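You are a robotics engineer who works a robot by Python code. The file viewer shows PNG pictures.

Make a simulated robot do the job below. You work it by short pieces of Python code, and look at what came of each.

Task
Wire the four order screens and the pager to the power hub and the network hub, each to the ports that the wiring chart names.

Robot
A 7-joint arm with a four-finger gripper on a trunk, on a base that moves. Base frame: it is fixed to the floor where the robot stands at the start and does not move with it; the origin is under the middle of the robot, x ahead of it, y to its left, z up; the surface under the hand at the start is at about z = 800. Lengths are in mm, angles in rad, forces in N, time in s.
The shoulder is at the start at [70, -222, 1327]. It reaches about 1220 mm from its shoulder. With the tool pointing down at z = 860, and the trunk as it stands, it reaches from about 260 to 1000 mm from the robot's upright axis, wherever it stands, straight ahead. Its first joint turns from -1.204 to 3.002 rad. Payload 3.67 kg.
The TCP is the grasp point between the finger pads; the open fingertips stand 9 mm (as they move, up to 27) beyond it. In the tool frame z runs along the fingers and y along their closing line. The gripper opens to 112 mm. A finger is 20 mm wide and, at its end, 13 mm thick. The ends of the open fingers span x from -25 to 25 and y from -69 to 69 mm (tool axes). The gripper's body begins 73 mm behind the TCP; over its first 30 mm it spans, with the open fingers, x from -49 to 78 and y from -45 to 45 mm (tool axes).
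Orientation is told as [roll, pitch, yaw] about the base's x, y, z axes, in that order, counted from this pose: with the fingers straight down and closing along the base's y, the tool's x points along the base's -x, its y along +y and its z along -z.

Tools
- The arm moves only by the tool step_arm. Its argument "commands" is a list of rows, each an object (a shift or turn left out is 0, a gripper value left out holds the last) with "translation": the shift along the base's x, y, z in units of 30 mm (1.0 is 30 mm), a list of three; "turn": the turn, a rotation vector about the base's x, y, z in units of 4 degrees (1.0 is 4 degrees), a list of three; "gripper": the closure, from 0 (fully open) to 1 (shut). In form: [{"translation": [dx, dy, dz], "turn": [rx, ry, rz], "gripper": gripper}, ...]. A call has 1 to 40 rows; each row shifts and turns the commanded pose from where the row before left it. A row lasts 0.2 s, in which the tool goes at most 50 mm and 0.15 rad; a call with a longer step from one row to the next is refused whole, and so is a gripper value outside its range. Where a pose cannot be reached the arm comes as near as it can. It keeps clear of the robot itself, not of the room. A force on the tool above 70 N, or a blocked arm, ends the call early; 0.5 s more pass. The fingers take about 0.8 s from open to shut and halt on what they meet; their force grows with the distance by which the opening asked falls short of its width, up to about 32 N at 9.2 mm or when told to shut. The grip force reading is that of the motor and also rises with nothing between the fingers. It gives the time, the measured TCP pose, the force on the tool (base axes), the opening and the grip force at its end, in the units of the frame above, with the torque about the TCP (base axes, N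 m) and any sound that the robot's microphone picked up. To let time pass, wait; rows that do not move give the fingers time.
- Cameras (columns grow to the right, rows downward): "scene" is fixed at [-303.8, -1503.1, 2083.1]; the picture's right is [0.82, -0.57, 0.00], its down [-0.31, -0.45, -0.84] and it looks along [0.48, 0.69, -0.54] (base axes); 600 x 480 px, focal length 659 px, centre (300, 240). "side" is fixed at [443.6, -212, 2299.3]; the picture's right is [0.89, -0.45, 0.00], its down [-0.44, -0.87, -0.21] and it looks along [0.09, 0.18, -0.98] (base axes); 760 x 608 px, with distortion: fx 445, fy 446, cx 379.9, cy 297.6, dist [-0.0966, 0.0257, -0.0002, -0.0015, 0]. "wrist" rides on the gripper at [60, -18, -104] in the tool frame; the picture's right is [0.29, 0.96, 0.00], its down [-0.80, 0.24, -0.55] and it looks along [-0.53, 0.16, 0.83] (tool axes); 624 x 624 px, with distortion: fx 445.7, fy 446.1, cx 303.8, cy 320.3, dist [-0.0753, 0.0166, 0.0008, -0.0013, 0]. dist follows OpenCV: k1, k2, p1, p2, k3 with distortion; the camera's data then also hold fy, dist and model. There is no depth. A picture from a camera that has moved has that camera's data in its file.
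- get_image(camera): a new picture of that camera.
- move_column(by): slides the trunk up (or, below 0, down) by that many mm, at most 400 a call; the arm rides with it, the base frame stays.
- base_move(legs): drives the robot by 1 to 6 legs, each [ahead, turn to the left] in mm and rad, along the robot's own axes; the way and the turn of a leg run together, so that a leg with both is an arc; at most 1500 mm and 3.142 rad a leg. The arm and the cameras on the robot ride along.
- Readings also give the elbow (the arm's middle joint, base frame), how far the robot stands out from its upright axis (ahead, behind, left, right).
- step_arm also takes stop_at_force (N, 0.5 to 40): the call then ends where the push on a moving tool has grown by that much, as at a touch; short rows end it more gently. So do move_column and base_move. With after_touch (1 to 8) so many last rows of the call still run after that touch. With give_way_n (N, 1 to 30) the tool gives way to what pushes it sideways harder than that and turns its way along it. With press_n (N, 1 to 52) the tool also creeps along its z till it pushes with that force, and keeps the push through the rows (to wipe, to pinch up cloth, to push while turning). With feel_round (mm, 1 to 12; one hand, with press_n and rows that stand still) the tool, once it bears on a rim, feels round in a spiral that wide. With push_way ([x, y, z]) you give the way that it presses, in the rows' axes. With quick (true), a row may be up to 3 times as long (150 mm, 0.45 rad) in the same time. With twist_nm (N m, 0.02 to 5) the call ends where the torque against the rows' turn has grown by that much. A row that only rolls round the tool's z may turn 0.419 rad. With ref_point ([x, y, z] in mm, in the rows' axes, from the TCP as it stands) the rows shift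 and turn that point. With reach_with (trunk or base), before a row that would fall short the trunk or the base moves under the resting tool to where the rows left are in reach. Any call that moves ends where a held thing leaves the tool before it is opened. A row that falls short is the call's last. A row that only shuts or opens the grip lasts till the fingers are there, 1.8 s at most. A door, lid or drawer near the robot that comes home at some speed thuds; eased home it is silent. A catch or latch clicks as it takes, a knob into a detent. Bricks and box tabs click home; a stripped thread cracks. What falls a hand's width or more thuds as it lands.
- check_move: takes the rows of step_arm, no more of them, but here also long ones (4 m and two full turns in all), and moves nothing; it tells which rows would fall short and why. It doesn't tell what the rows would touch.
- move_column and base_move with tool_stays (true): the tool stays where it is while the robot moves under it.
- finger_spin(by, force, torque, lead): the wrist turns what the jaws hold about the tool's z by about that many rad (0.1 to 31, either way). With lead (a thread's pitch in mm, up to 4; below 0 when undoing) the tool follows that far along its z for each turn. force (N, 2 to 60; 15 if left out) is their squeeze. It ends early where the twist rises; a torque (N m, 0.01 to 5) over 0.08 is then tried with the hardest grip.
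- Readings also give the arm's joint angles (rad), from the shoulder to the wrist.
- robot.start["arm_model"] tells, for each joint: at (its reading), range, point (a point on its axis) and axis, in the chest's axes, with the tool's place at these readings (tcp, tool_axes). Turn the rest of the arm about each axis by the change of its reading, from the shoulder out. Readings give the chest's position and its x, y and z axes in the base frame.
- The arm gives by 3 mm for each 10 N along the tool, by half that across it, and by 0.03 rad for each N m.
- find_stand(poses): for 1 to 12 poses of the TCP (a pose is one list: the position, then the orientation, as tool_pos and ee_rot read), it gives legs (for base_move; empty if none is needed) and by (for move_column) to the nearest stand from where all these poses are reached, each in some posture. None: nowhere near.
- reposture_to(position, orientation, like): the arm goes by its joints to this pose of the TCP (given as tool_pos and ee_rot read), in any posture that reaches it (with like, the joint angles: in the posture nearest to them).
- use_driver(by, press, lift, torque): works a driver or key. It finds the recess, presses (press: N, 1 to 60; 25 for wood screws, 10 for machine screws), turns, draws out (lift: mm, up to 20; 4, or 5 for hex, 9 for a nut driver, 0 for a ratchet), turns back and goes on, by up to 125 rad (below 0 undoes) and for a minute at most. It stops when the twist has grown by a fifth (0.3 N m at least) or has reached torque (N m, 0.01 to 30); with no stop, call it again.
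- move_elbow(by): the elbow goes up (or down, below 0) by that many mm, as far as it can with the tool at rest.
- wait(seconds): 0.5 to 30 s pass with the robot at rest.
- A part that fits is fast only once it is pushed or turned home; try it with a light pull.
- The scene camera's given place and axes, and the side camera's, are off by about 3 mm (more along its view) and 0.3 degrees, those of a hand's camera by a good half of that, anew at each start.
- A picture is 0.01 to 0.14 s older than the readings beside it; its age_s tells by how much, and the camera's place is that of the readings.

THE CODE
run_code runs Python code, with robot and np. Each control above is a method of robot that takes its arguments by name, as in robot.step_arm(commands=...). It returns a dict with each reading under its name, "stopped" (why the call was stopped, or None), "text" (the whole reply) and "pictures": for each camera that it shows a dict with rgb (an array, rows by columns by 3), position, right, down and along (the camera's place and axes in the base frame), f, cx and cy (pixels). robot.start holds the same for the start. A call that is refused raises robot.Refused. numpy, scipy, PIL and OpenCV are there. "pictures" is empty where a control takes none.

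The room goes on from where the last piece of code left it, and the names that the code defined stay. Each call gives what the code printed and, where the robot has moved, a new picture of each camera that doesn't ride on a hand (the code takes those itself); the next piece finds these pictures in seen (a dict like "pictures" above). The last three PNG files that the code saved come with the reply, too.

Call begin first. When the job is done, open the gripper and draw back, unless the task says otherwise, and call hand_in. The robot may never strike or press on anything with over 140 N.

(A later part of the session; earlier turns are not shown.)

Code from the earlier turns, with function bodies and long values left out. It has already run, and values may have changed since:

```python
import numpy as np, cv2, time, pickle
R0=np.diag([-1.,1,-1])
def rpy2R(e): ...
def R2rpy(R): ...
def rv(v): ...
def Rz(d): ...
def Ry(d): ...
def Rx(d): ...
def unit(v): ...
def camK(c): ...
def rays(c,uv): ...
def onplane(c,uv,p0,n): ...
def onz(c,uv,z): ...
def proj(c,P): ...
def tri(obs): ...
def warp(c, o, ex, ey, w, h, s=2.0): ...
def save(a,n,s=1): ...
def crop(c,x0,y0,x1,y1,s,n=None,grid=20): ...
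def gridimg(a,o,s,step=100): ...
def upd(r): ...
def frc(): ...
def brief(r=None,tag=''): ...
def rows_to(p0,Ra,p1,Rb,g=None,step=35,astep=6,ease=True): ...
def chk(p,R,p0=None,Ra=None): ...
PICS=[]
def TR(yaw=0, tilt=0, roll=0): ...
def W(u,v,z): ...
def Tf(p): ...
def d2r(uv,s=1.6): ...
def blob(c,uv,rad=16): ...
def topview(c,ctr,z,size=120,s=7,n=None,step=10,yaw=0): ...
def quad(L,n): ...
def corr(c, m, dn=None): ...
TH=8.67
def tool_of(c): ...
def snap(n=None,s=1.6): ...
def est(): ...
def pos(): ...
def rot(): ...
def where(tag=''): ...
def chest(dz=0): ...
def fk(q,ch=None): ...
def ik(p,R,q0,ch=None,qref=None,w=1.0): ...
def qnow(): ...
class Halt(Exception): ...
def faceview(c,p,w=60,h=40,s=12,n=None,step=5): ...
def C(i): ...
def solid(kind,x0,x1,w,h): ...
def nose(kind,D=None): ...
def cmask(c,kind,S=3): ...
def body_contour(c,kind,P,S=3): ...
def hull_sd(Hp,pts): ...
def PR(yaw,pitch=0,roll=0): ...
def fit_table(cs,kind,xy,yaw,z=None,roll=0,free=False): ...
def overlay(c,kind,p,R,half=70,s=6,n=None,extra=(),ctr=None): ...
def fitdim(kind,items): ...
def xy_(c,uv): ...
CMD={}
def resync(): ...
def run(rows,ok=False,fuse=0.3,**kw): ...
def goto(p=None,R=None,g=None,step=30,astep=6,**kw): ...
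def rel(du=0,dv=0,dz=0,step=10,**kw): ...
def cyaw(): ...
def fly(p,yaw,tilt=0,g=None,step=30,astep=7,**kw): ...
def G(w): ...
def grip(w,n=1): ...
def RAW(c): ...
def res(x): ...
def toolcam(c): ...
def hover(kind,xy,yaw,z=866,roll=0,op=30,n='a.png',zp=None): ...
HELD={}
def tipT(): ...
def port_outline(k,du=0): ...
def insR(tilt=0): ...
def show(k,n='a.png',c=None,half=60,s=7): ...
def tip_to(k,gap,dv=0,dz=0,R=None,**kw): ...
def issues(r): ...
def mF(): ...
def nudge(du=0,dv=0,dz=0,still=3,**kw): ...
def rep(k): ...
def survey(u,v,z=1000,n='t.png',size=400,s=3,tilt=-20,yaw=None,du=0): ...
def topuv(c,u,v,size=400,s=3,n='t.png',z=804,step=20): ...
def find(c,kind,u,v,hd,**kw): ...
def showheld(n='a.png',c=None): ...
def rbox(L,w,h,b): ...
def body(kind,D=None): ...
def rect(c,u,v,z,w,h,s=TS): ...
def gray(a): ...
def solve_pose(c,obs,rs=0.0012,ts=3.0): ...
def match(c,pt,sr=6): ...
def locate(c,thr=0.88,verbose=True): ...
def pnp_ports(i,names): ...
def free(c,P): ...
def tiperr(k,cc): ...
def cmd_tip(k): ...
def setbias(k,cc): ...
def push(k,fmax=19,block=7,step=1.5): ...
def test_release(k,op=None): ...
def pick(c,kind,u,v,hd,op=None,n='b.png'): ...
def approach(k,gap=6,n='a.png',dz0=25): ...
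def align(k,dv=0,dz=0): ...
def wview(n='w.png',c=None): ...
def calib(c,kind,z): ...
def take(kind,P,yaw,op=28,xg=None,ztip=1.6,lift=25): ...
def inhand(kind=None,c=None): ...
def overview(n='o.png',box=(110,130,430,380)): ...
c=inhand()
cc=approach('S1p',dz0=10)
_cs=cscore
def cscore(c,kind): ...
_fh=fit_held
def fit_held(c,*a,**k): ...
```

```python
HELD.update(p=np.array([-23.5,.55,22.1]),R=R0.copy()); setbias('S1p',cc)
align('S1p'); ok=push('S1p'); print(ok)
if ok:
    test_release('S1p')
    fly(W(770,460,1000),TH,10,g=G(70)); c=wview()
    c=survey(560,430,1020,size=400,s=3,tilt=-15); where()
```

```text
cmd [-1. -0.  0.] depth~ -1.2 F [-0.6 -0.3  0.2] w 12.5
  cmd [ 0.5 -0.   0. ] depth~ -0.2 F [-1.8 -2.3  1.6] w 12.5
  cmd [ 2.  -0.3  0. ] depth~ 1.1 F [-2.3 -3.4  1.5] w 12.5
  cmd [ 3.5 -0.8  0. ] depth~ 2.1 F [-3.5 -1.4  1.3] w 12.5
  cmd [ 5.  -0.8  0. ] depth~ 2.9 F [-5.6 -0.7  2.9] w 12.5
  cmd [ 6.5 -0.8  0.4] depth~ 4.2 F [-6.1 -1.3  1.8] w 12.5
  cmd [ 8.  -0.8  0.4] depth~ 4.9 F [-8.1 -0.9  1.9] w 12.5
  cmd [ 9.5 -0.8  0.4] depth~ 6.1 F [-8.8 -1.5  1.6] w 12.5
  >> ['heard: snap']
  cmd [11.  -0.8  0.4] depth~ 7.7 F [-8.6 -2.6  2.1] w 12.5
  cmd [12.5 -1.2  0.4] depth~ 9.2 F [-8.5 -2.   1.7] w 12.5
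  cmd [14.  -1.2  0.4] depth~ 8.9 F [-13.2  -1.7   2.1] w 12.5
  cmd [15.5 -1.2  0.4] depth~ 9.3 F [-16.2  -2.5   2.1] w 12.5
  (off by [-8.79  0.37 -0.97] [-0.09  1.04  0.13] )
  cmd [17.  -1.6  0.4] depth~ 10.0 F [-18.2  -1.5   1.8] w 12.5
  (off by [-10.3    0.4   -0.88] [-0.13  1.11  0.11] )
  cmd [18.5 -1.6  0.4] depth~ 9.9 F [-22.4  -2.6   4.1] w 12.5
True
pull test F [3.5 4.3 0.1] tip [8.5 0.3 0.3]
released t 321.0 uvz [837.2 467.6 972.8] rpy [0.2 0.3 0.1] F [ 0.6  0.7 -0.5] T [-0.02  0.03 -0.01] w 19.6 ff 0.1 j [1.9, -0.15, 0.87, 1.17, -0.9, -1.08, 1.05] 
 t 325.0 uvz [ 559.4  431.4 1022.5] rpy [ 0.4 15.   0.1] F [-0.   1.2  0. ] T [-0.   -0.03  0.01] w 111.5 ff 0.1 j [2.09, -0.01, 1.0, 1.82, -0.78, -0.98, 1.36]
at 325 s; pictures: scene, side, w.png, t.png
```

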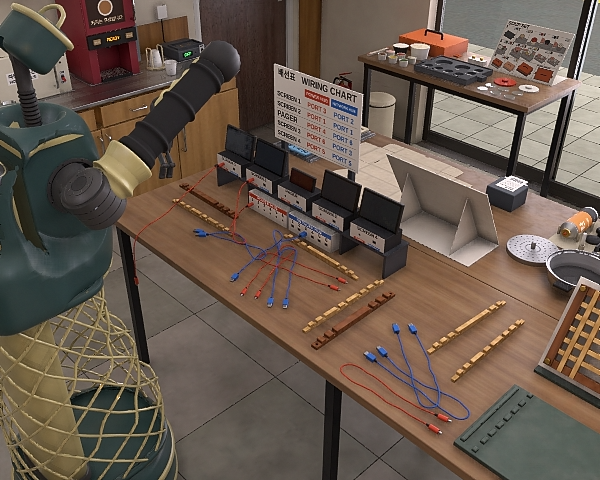

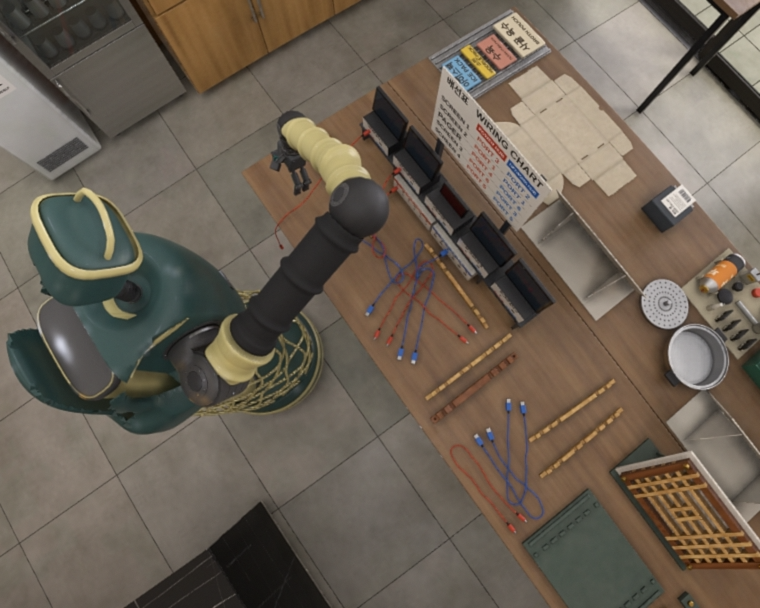

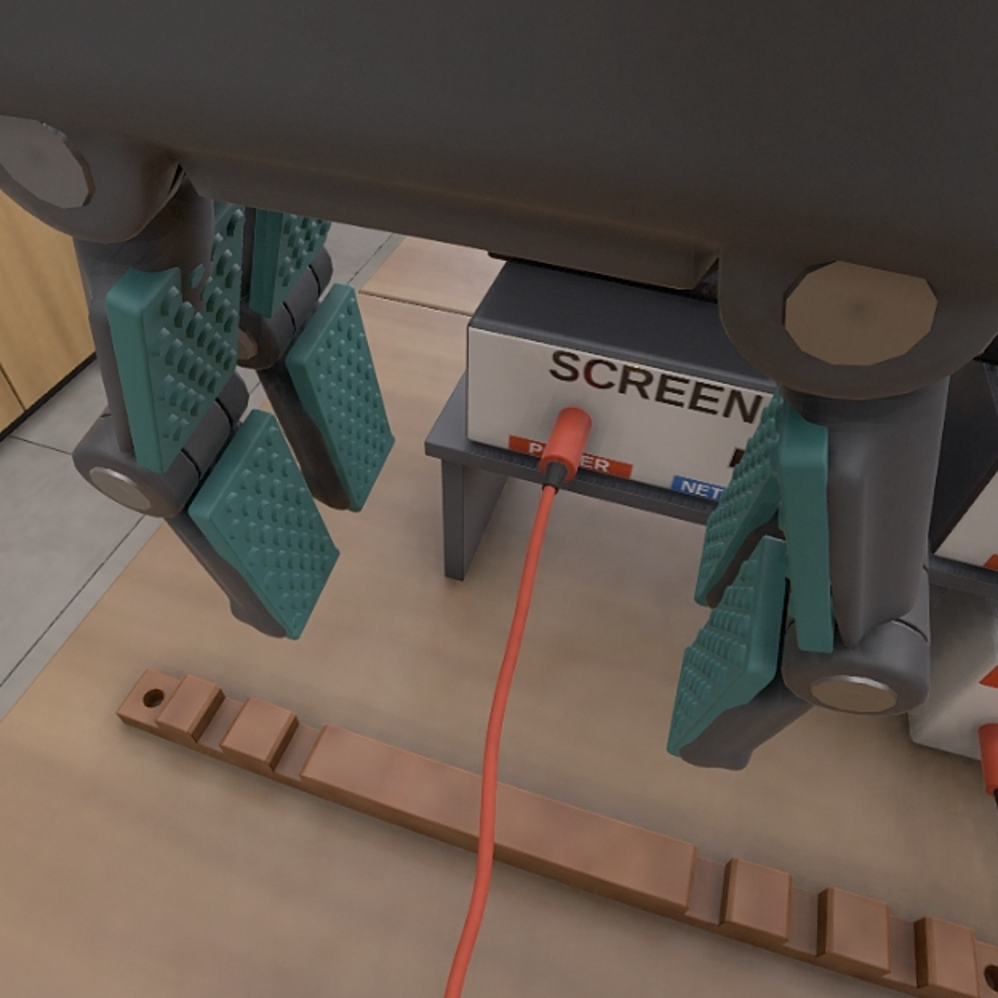

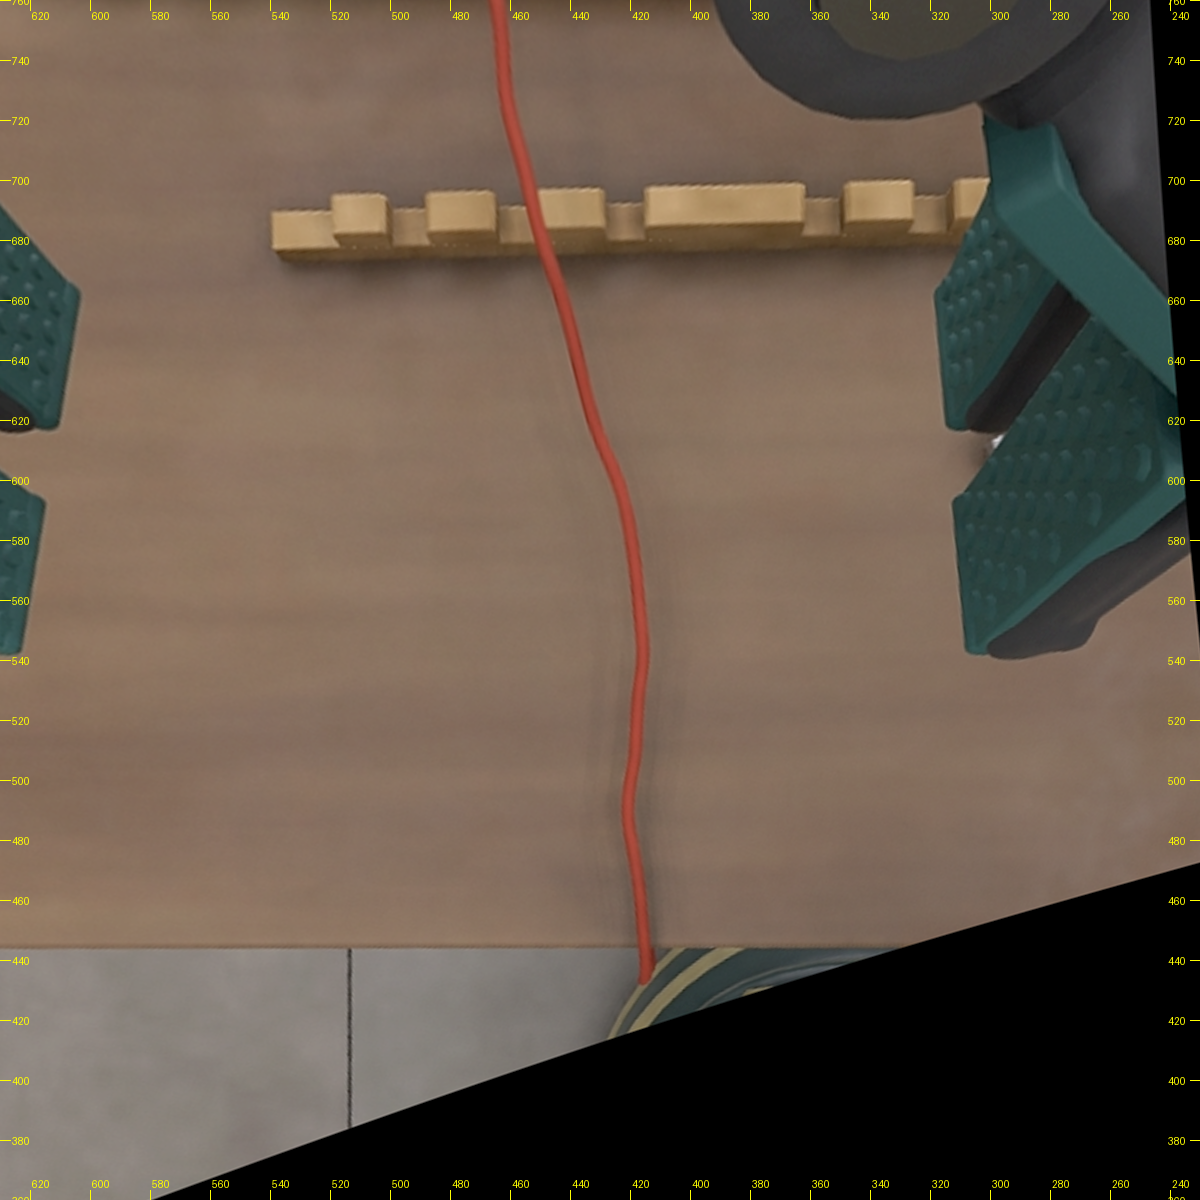

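```python
c1=c
fly(W(490,420,880),TH+3,0,g=G(50)); c2=snap()
a=np.array(topuv(c1,490,420,120,6,None,z=803)); b=np.array(topuv(c2,490,420,120,6,None,z=803)); save(np.hstack([a,b]),'t.png'); wview(c=c2);
```

```text
at 327 s; pictures: scene, side, t.png, w.png
```

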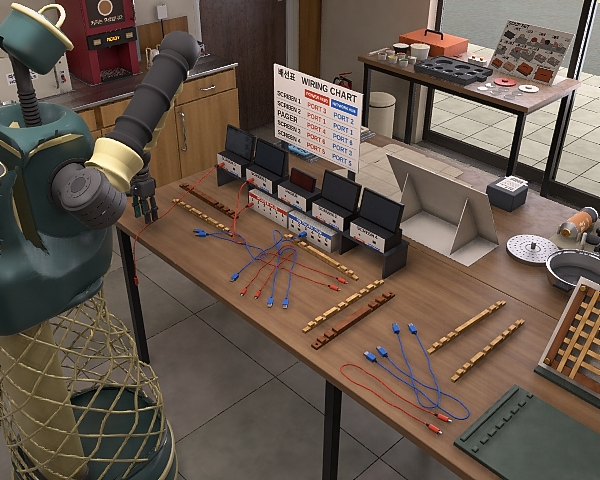

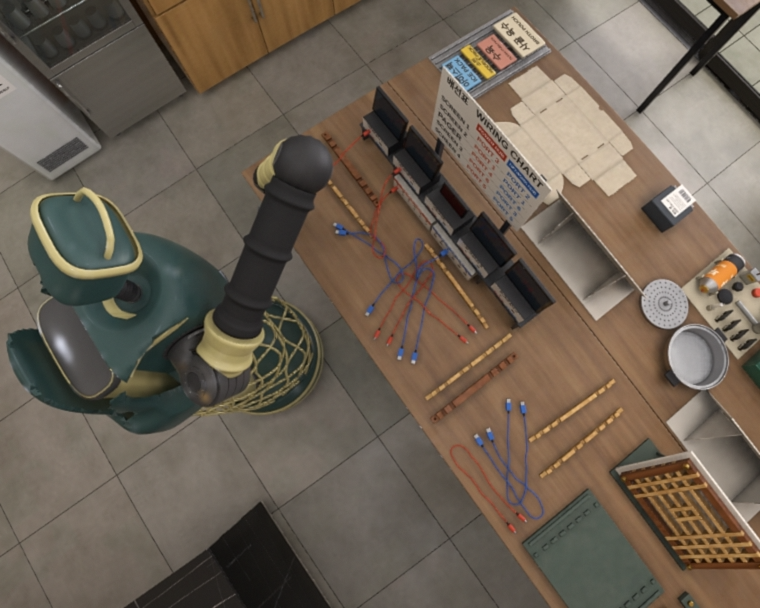

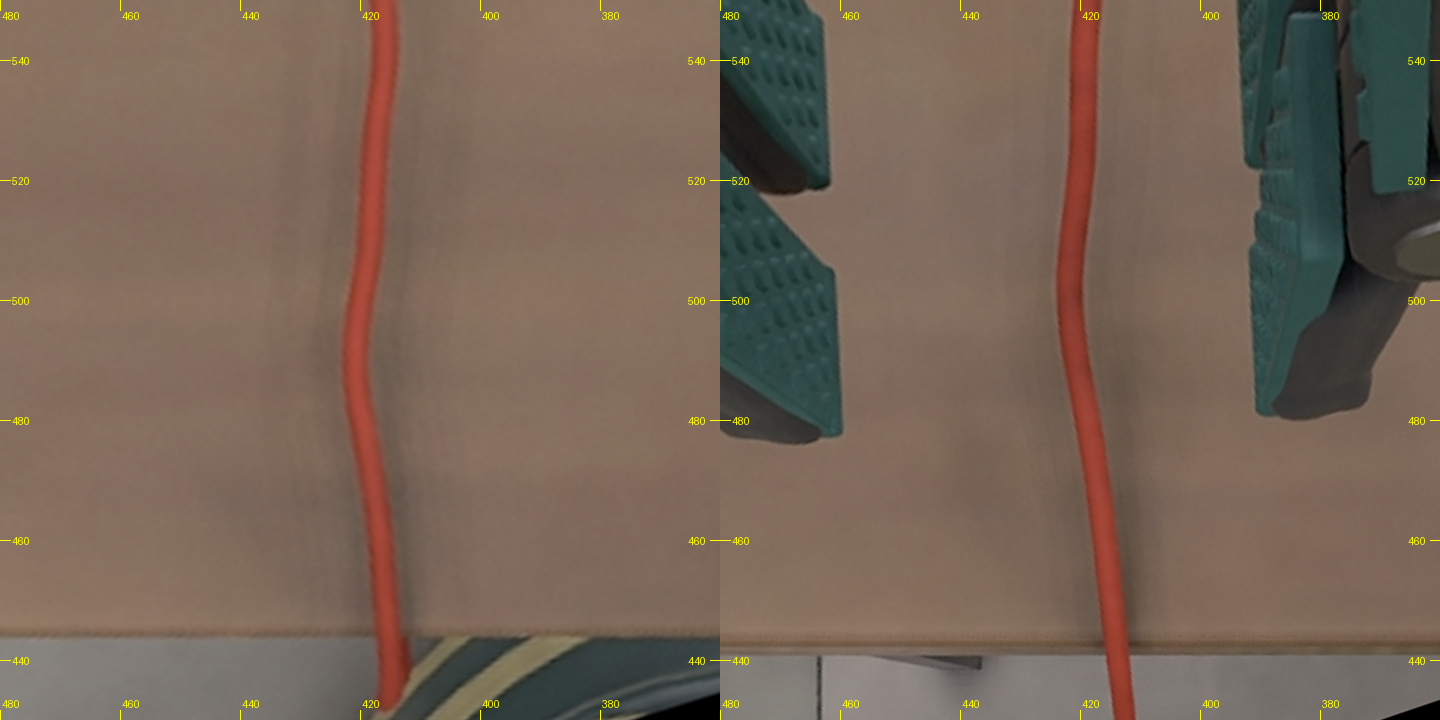

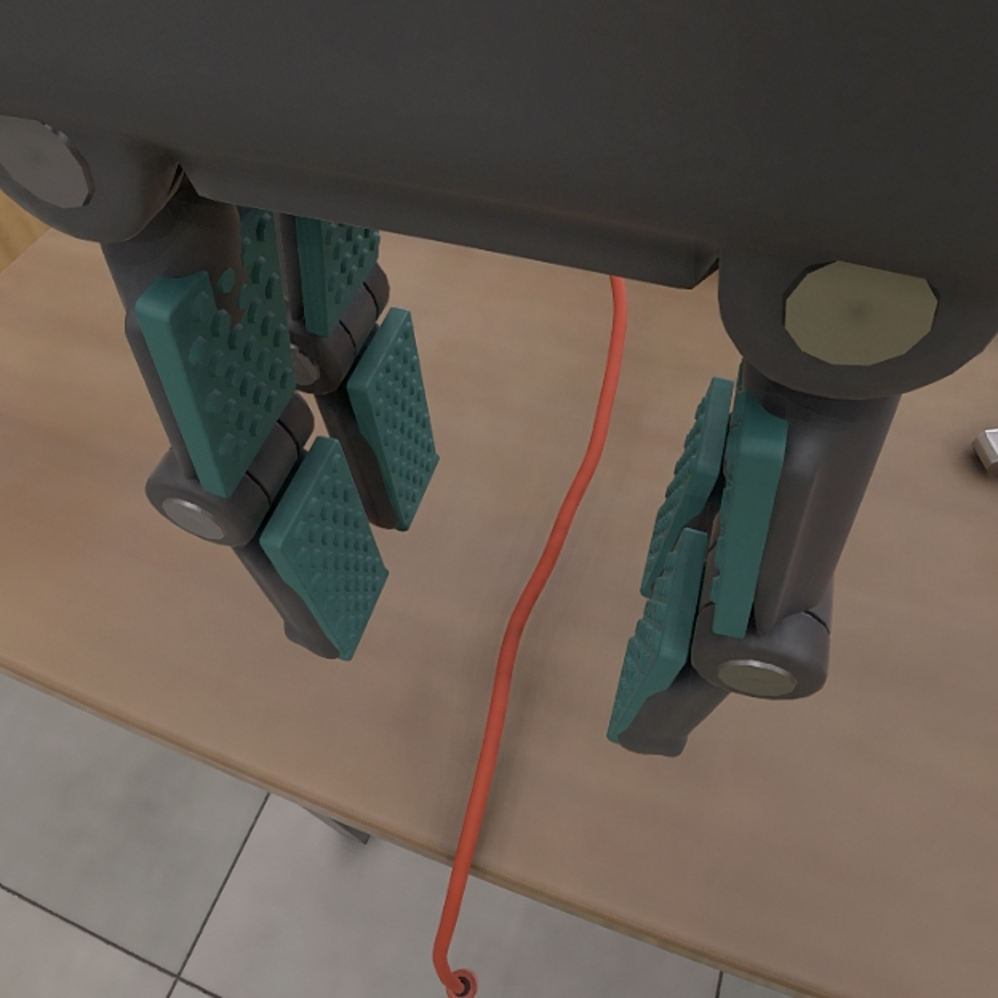

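```python
fly(W(466,417,860),TH+7,0,g=G(26))
r=run(rows_to(CMD['p'],CMD['R'],W(466,417,829.5),CMD['R'],step=6),stop_at_force=4)
run([{'gripper':G(8)},{'gripper':1.0},{}],fuse=0); where()
c=wview()
fly(W(470,420,960),TH+7,step=20); where()
fly(W(500,430,1085),TH+30,step=20); where()
fly(W(590,450,1085),TH+120,step=12,astep=5); where()
upd(robot.wait(seconds=1.5)); overview(box=(90,110,410,360)); wview('b.png');
```

```text
t 331.1 uvz [467. 416. 829.] rpy [0. 0. 7.] F [-0.3 -0.2  0.2] T [0.01 0.01 0.01] w 3.1 ff 32.0 j [1.96, -0.22, 0.83, 2.02, -1.52, -0.68, 1.96] 
 t 334.2 uvz [469.8 419.7 958.3] rpy [ 0. -0.  7.] F [ 0.7 -0.2 -0.8] T [-0.01  0.   -0.02] w 3.1 ff 32.1 j [2.1, -0.09, 1.01, 2.08, -1.3, -0.82, 1.81] 
 t 336.6 uvz [ 499.1  430.2 1084.5] rpy [ 0.   0.2 30.1] F [-0.2 -1.  -0.2] T [-0.01  0.   -0.01] w 3.1 ff 31.7 j [2.15, 0.04, 1.19, 2.02, -1.13, -1.05, 1.25] 
 t 341.2 uvz [ 591.1  449.9 1084.8] rpy [  0.    0.2 119.9] F [-0.1 -0.3 -0.7] T [-0.01  0.01 -0.03] w 3.1 ff 32.0 j [1.92, 0.09, 1.33, 1.82, -1.27, -1.3, -0.42]
at 343 s; pictures: scene, side, w.png, o.png, b.png
```

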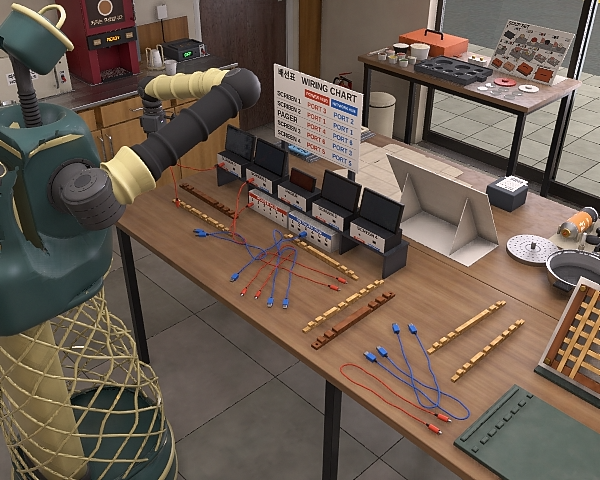

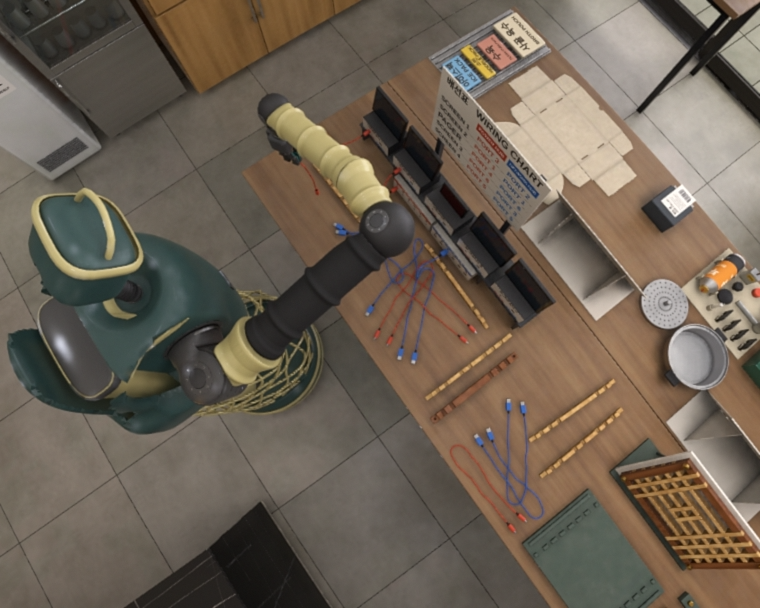

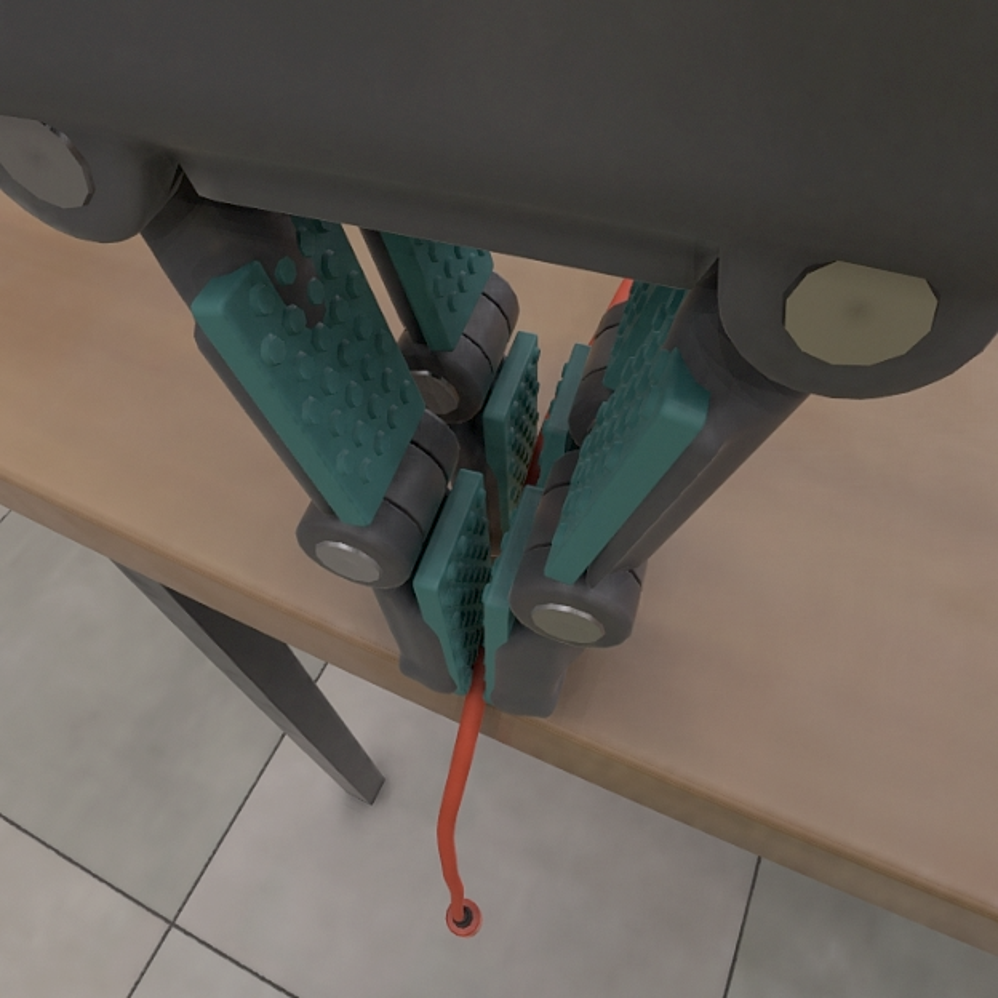

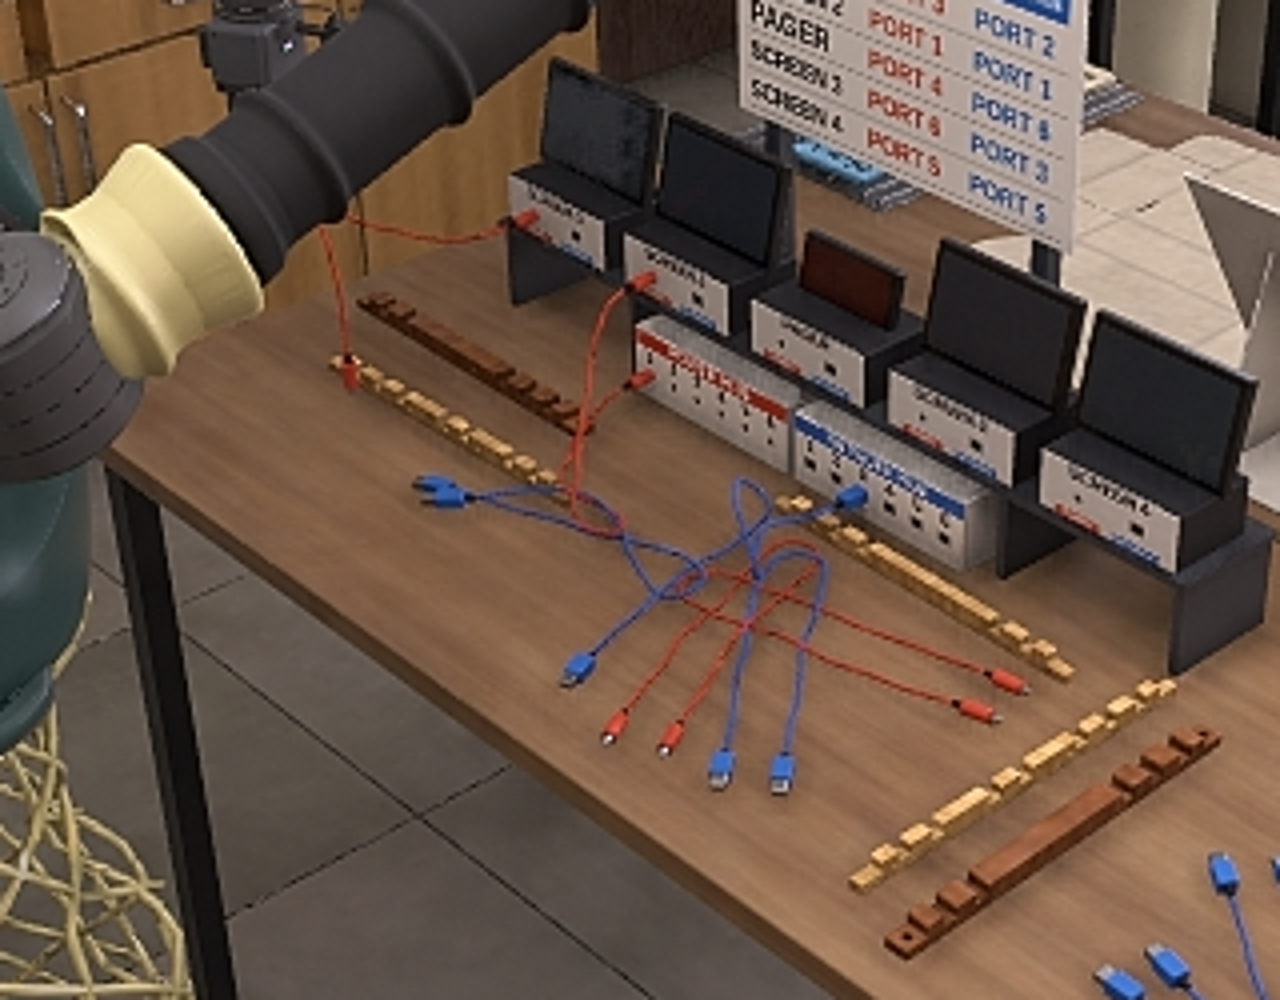

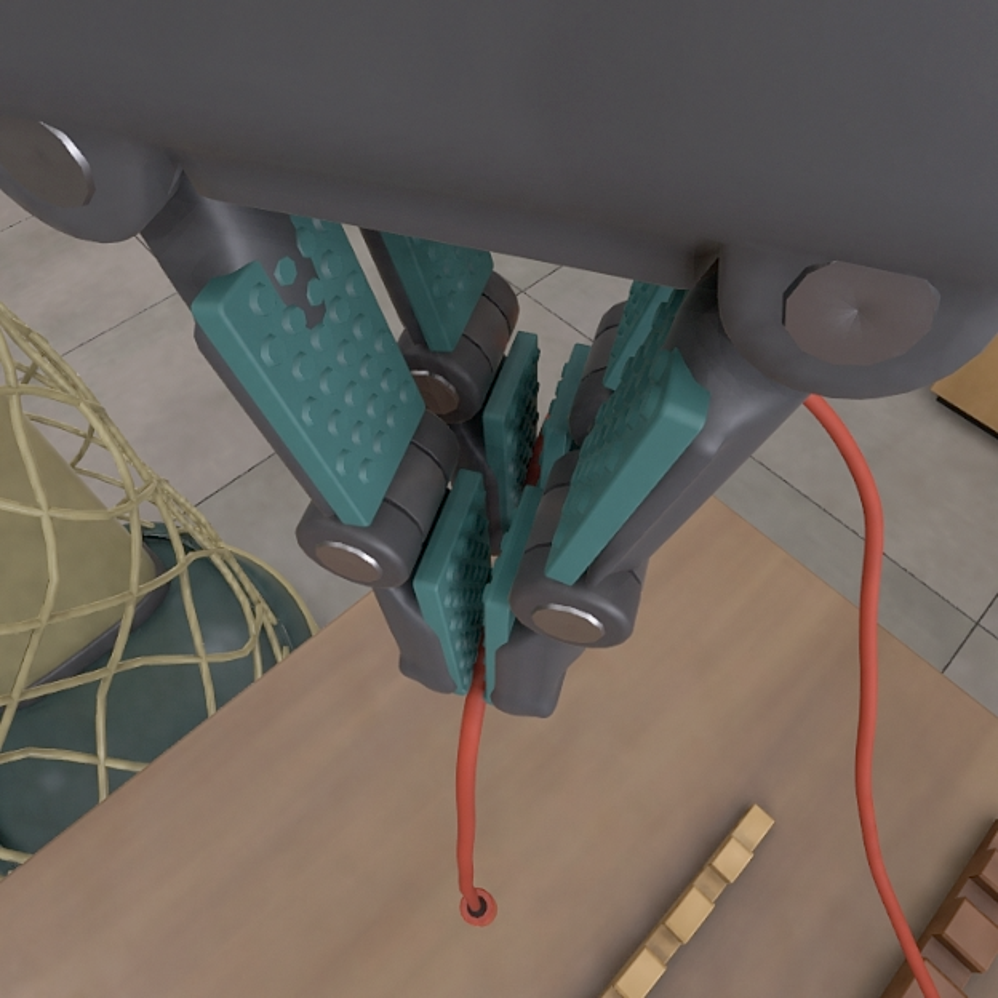

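```python
print(Tf(tri([(seen['scene'],(177.3,203.5)),(seen['side'],(317,191))])[0]))
fly(W(602,408,1050),TH+105,step=12,astep=5)
for p in [(598,425,1015),(585,475,975),(570,530,915),(558,575,855)]:
    fly(W(*p),TH+105,step=12)
where(); wview('b.png')
r=run(rows_to(CMD['p'],CMD['R'],W(556,580,833),CMD['R'],step=6),stop_at_force=4)
grip(20,2); rel(dz=50)
c=survey(600,470,1020,size=400,s=3,tilt=-15); where()
```

```text
[615.67 412.12 865.55]
 t 356.6 uvz [557.7 575.1 855.2] rpy [  0.1  -0.1 104.8] F [ 1.2 -0.2  0.1] T [ 0.04 -0.01 -0.01] w 3.1 ff 31.6 j [1.66, -0.22, 1.12, 1.56, -1.46, -1.1, -0.06] 
 t 365.7 uvz [ 600.4  469.1 1021.5] rpy [ 0.1 15.1  0.1] F [-0.7 -0.8 -0.6] T [0.   0.01 0.02] w 111.9 ff 0.2 j [1.9, 0.0, 1.14, 1.66, -0.96, -1.17, 1.42]
at 366 s; pictures: scene, side, b.png, t.png
```

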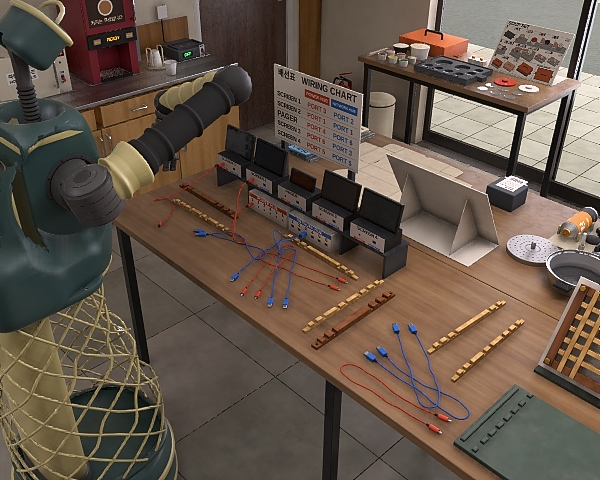

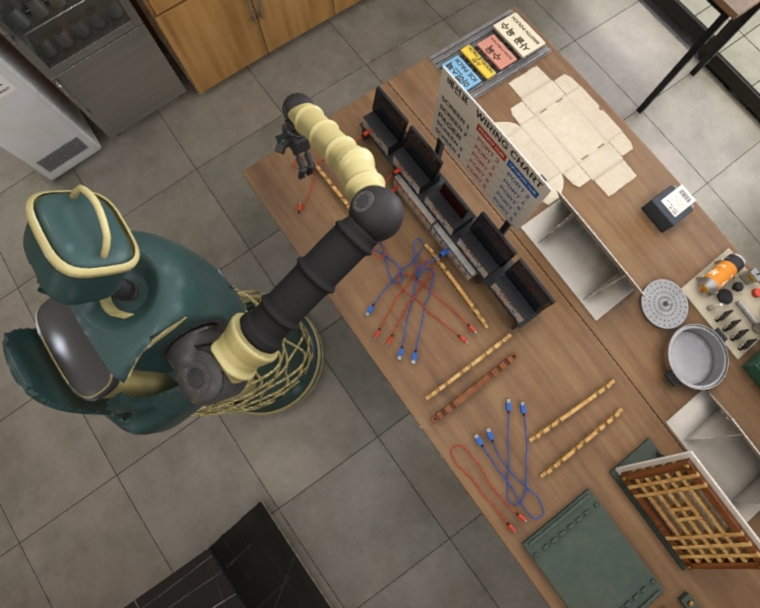

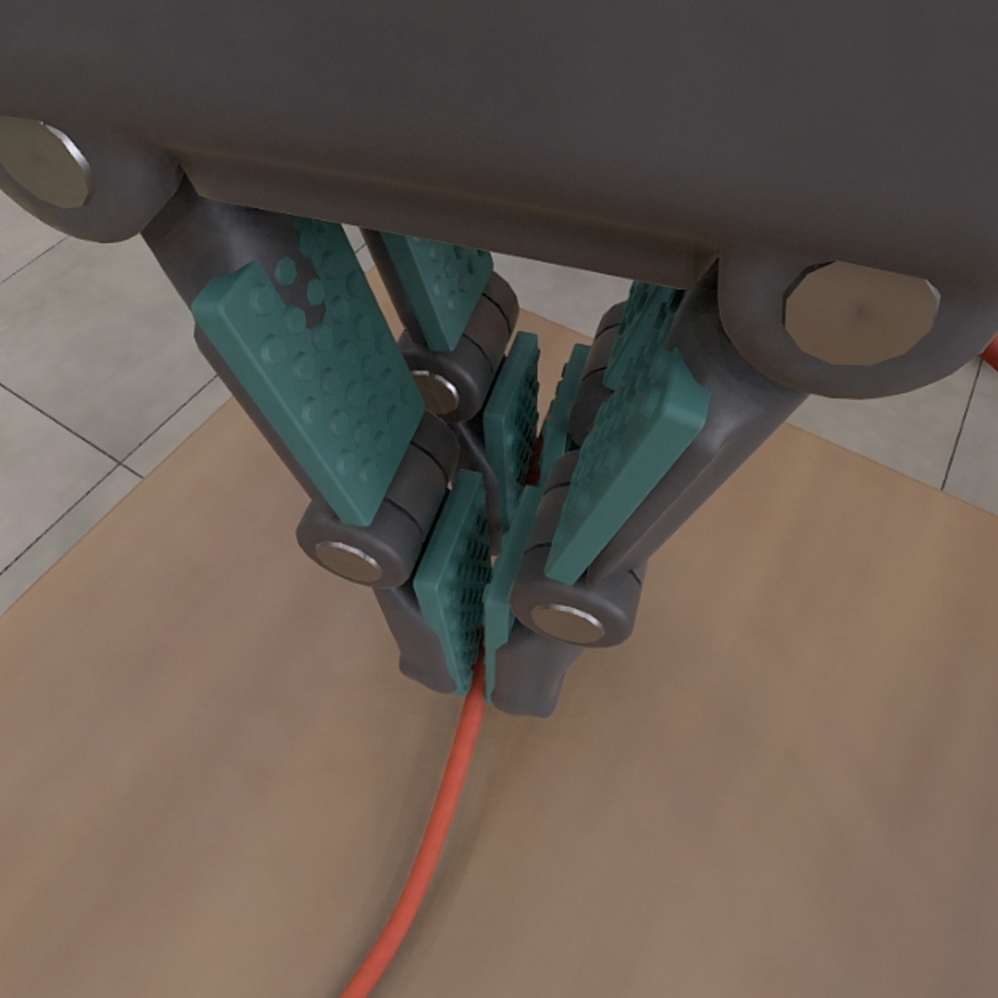

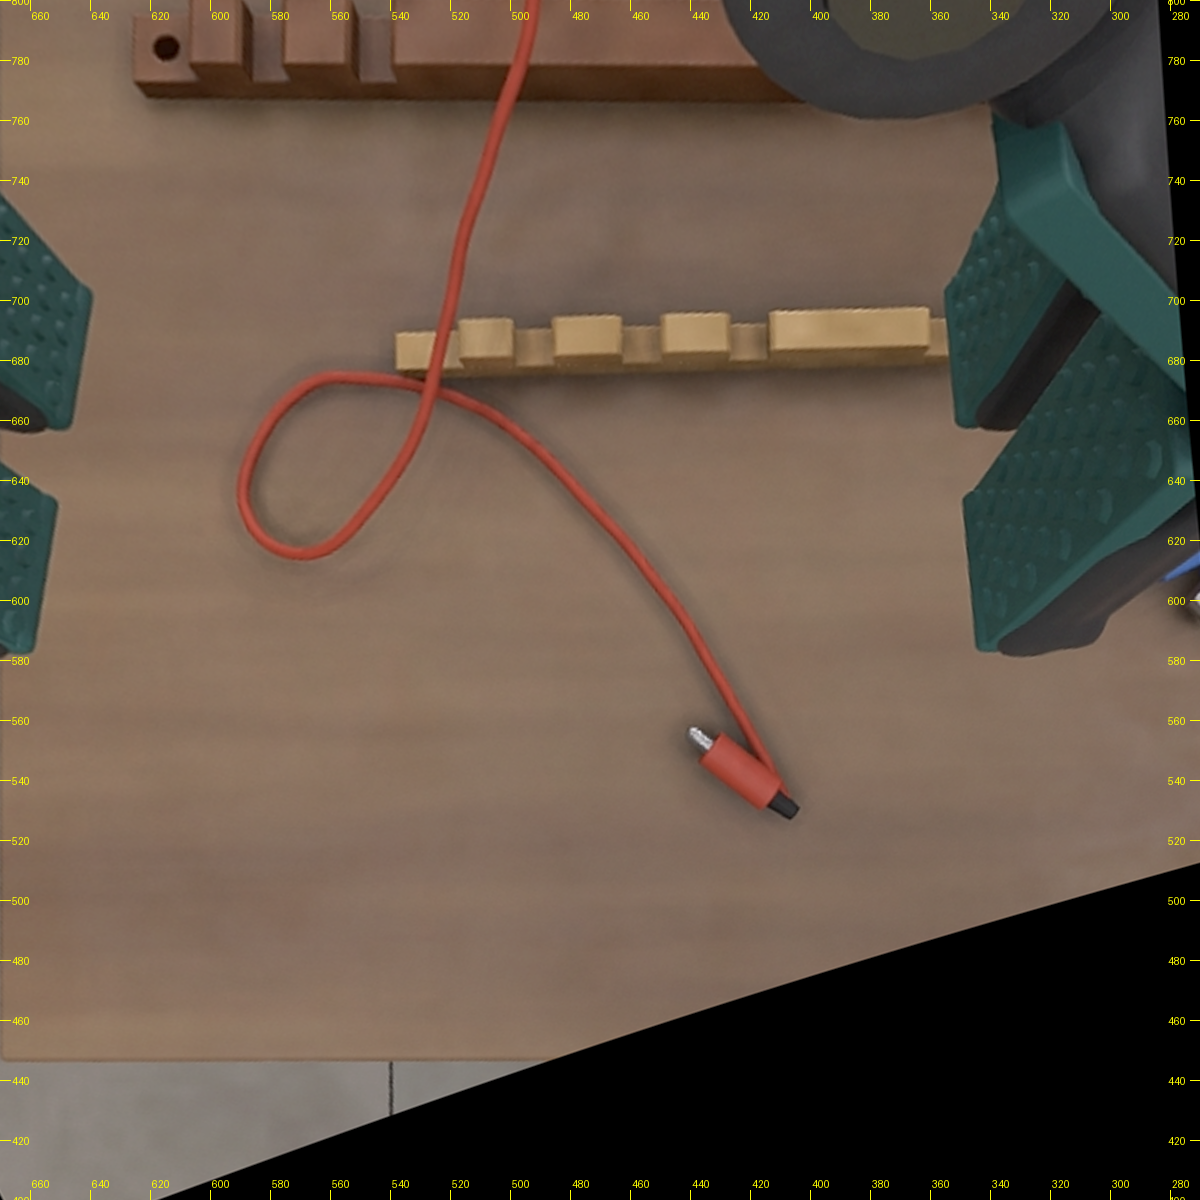

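```python
f=find(c,'r',543,423,52)
fly(W(525,400,880),TH+52,0,g=0); ca_=snap()
fly(W(550,400,885),TH+130,0,g=0); cb_=snap()
save(np.hstack([overlay(x,'r',f[0],None,90,4) for x in(ca_,cb_)]),'a.png')
g=fit_table([c,ca_,cb_],'r',f[0][:2],f[1],free=True); print(Tf(g[0]),g[1:])
```

```text
found uv [543.1 422.9 806. ] heading 54.1 rms 2.75
[542.91 423.29 807.01] (np.float64(61.79741440466139), np.float64(4.61675860919331), np.float64(-6.955208284252012e-05), np.float64(3.2823808240619923))
at 371 s; pictures: scene, side, a.png
```

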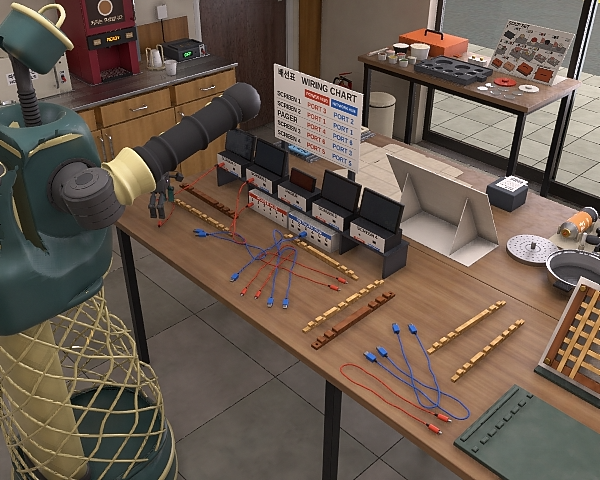

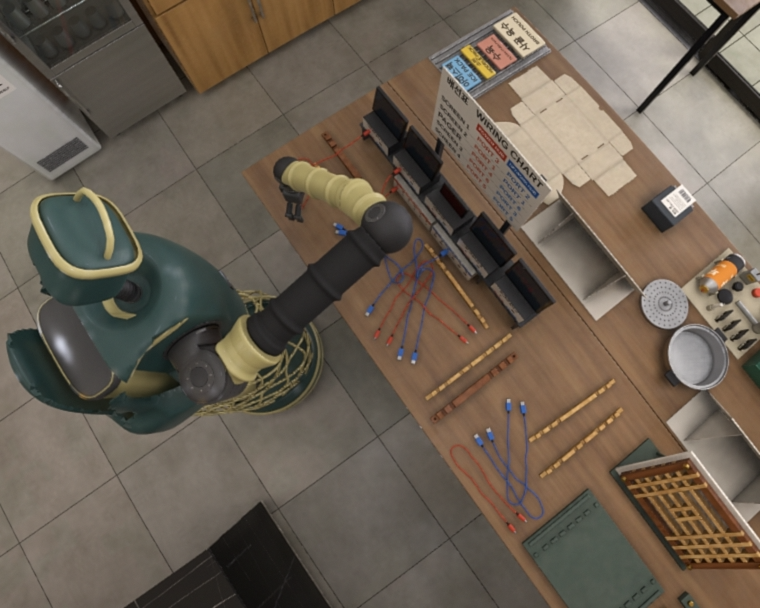

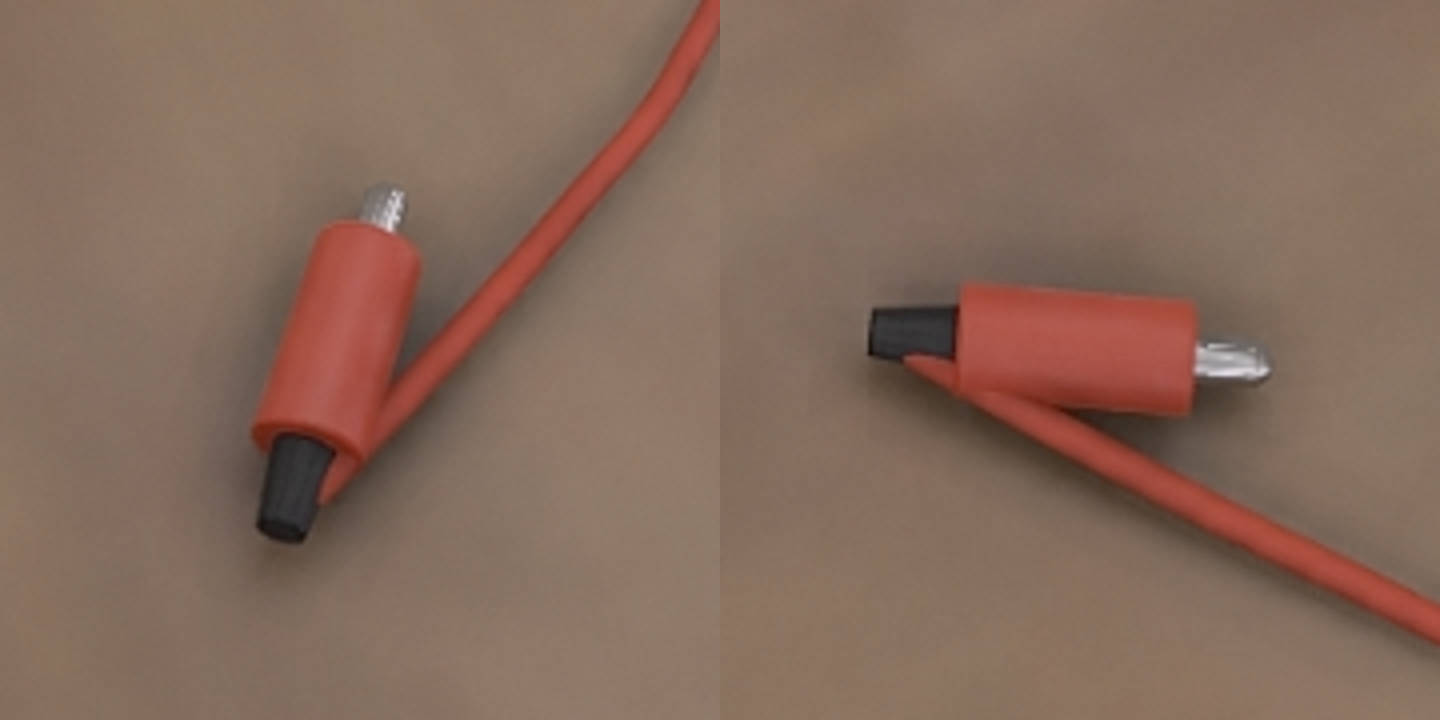

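```python
fly(W(597,444,875),TH+33,0,g=G(30)); c=wview('b.png')
r=run(rows_to(CMD['p'],CMD['R'],W(597,444,828.0),CMD['R'],g=G(20),step=6),stop_at_force=3,ok=True); where()
run([{'gripper':G(8)},{'gripper':1.0},{}],fuse=0); where()
fly(W(590,430,950),TH+33,step=15)
fly(W(600,385,945),TH+115,step=10,astep=5); upd(robot.wait(seconds=1.0)); c=wview()
```

```text
t 377.7 uvz [595.7 442.4 827.6] rpy [ 0.  -0.  32.9] F [-0.  -0.3  0.2] T [ 0.01 -0.02  0.  ] w 19.7 ff 0.1 j [1.79, -0.08, 0.92, 1.74, -1.43, -0.88, 1.15] 
 t 378.6 uvz [598.3 443.2 828.2] rpy [ 0.1  0.2 32.9] F [0.1 0.4 0.1] T [-0.02 -0.05  0.01] w 3.1 ff 31.6 j [1.79, -0.08, 0.92, 1.74, -1.43, -0.88, 1.15]
at 387 s; pictures: scene, side, b.png, w.png
```

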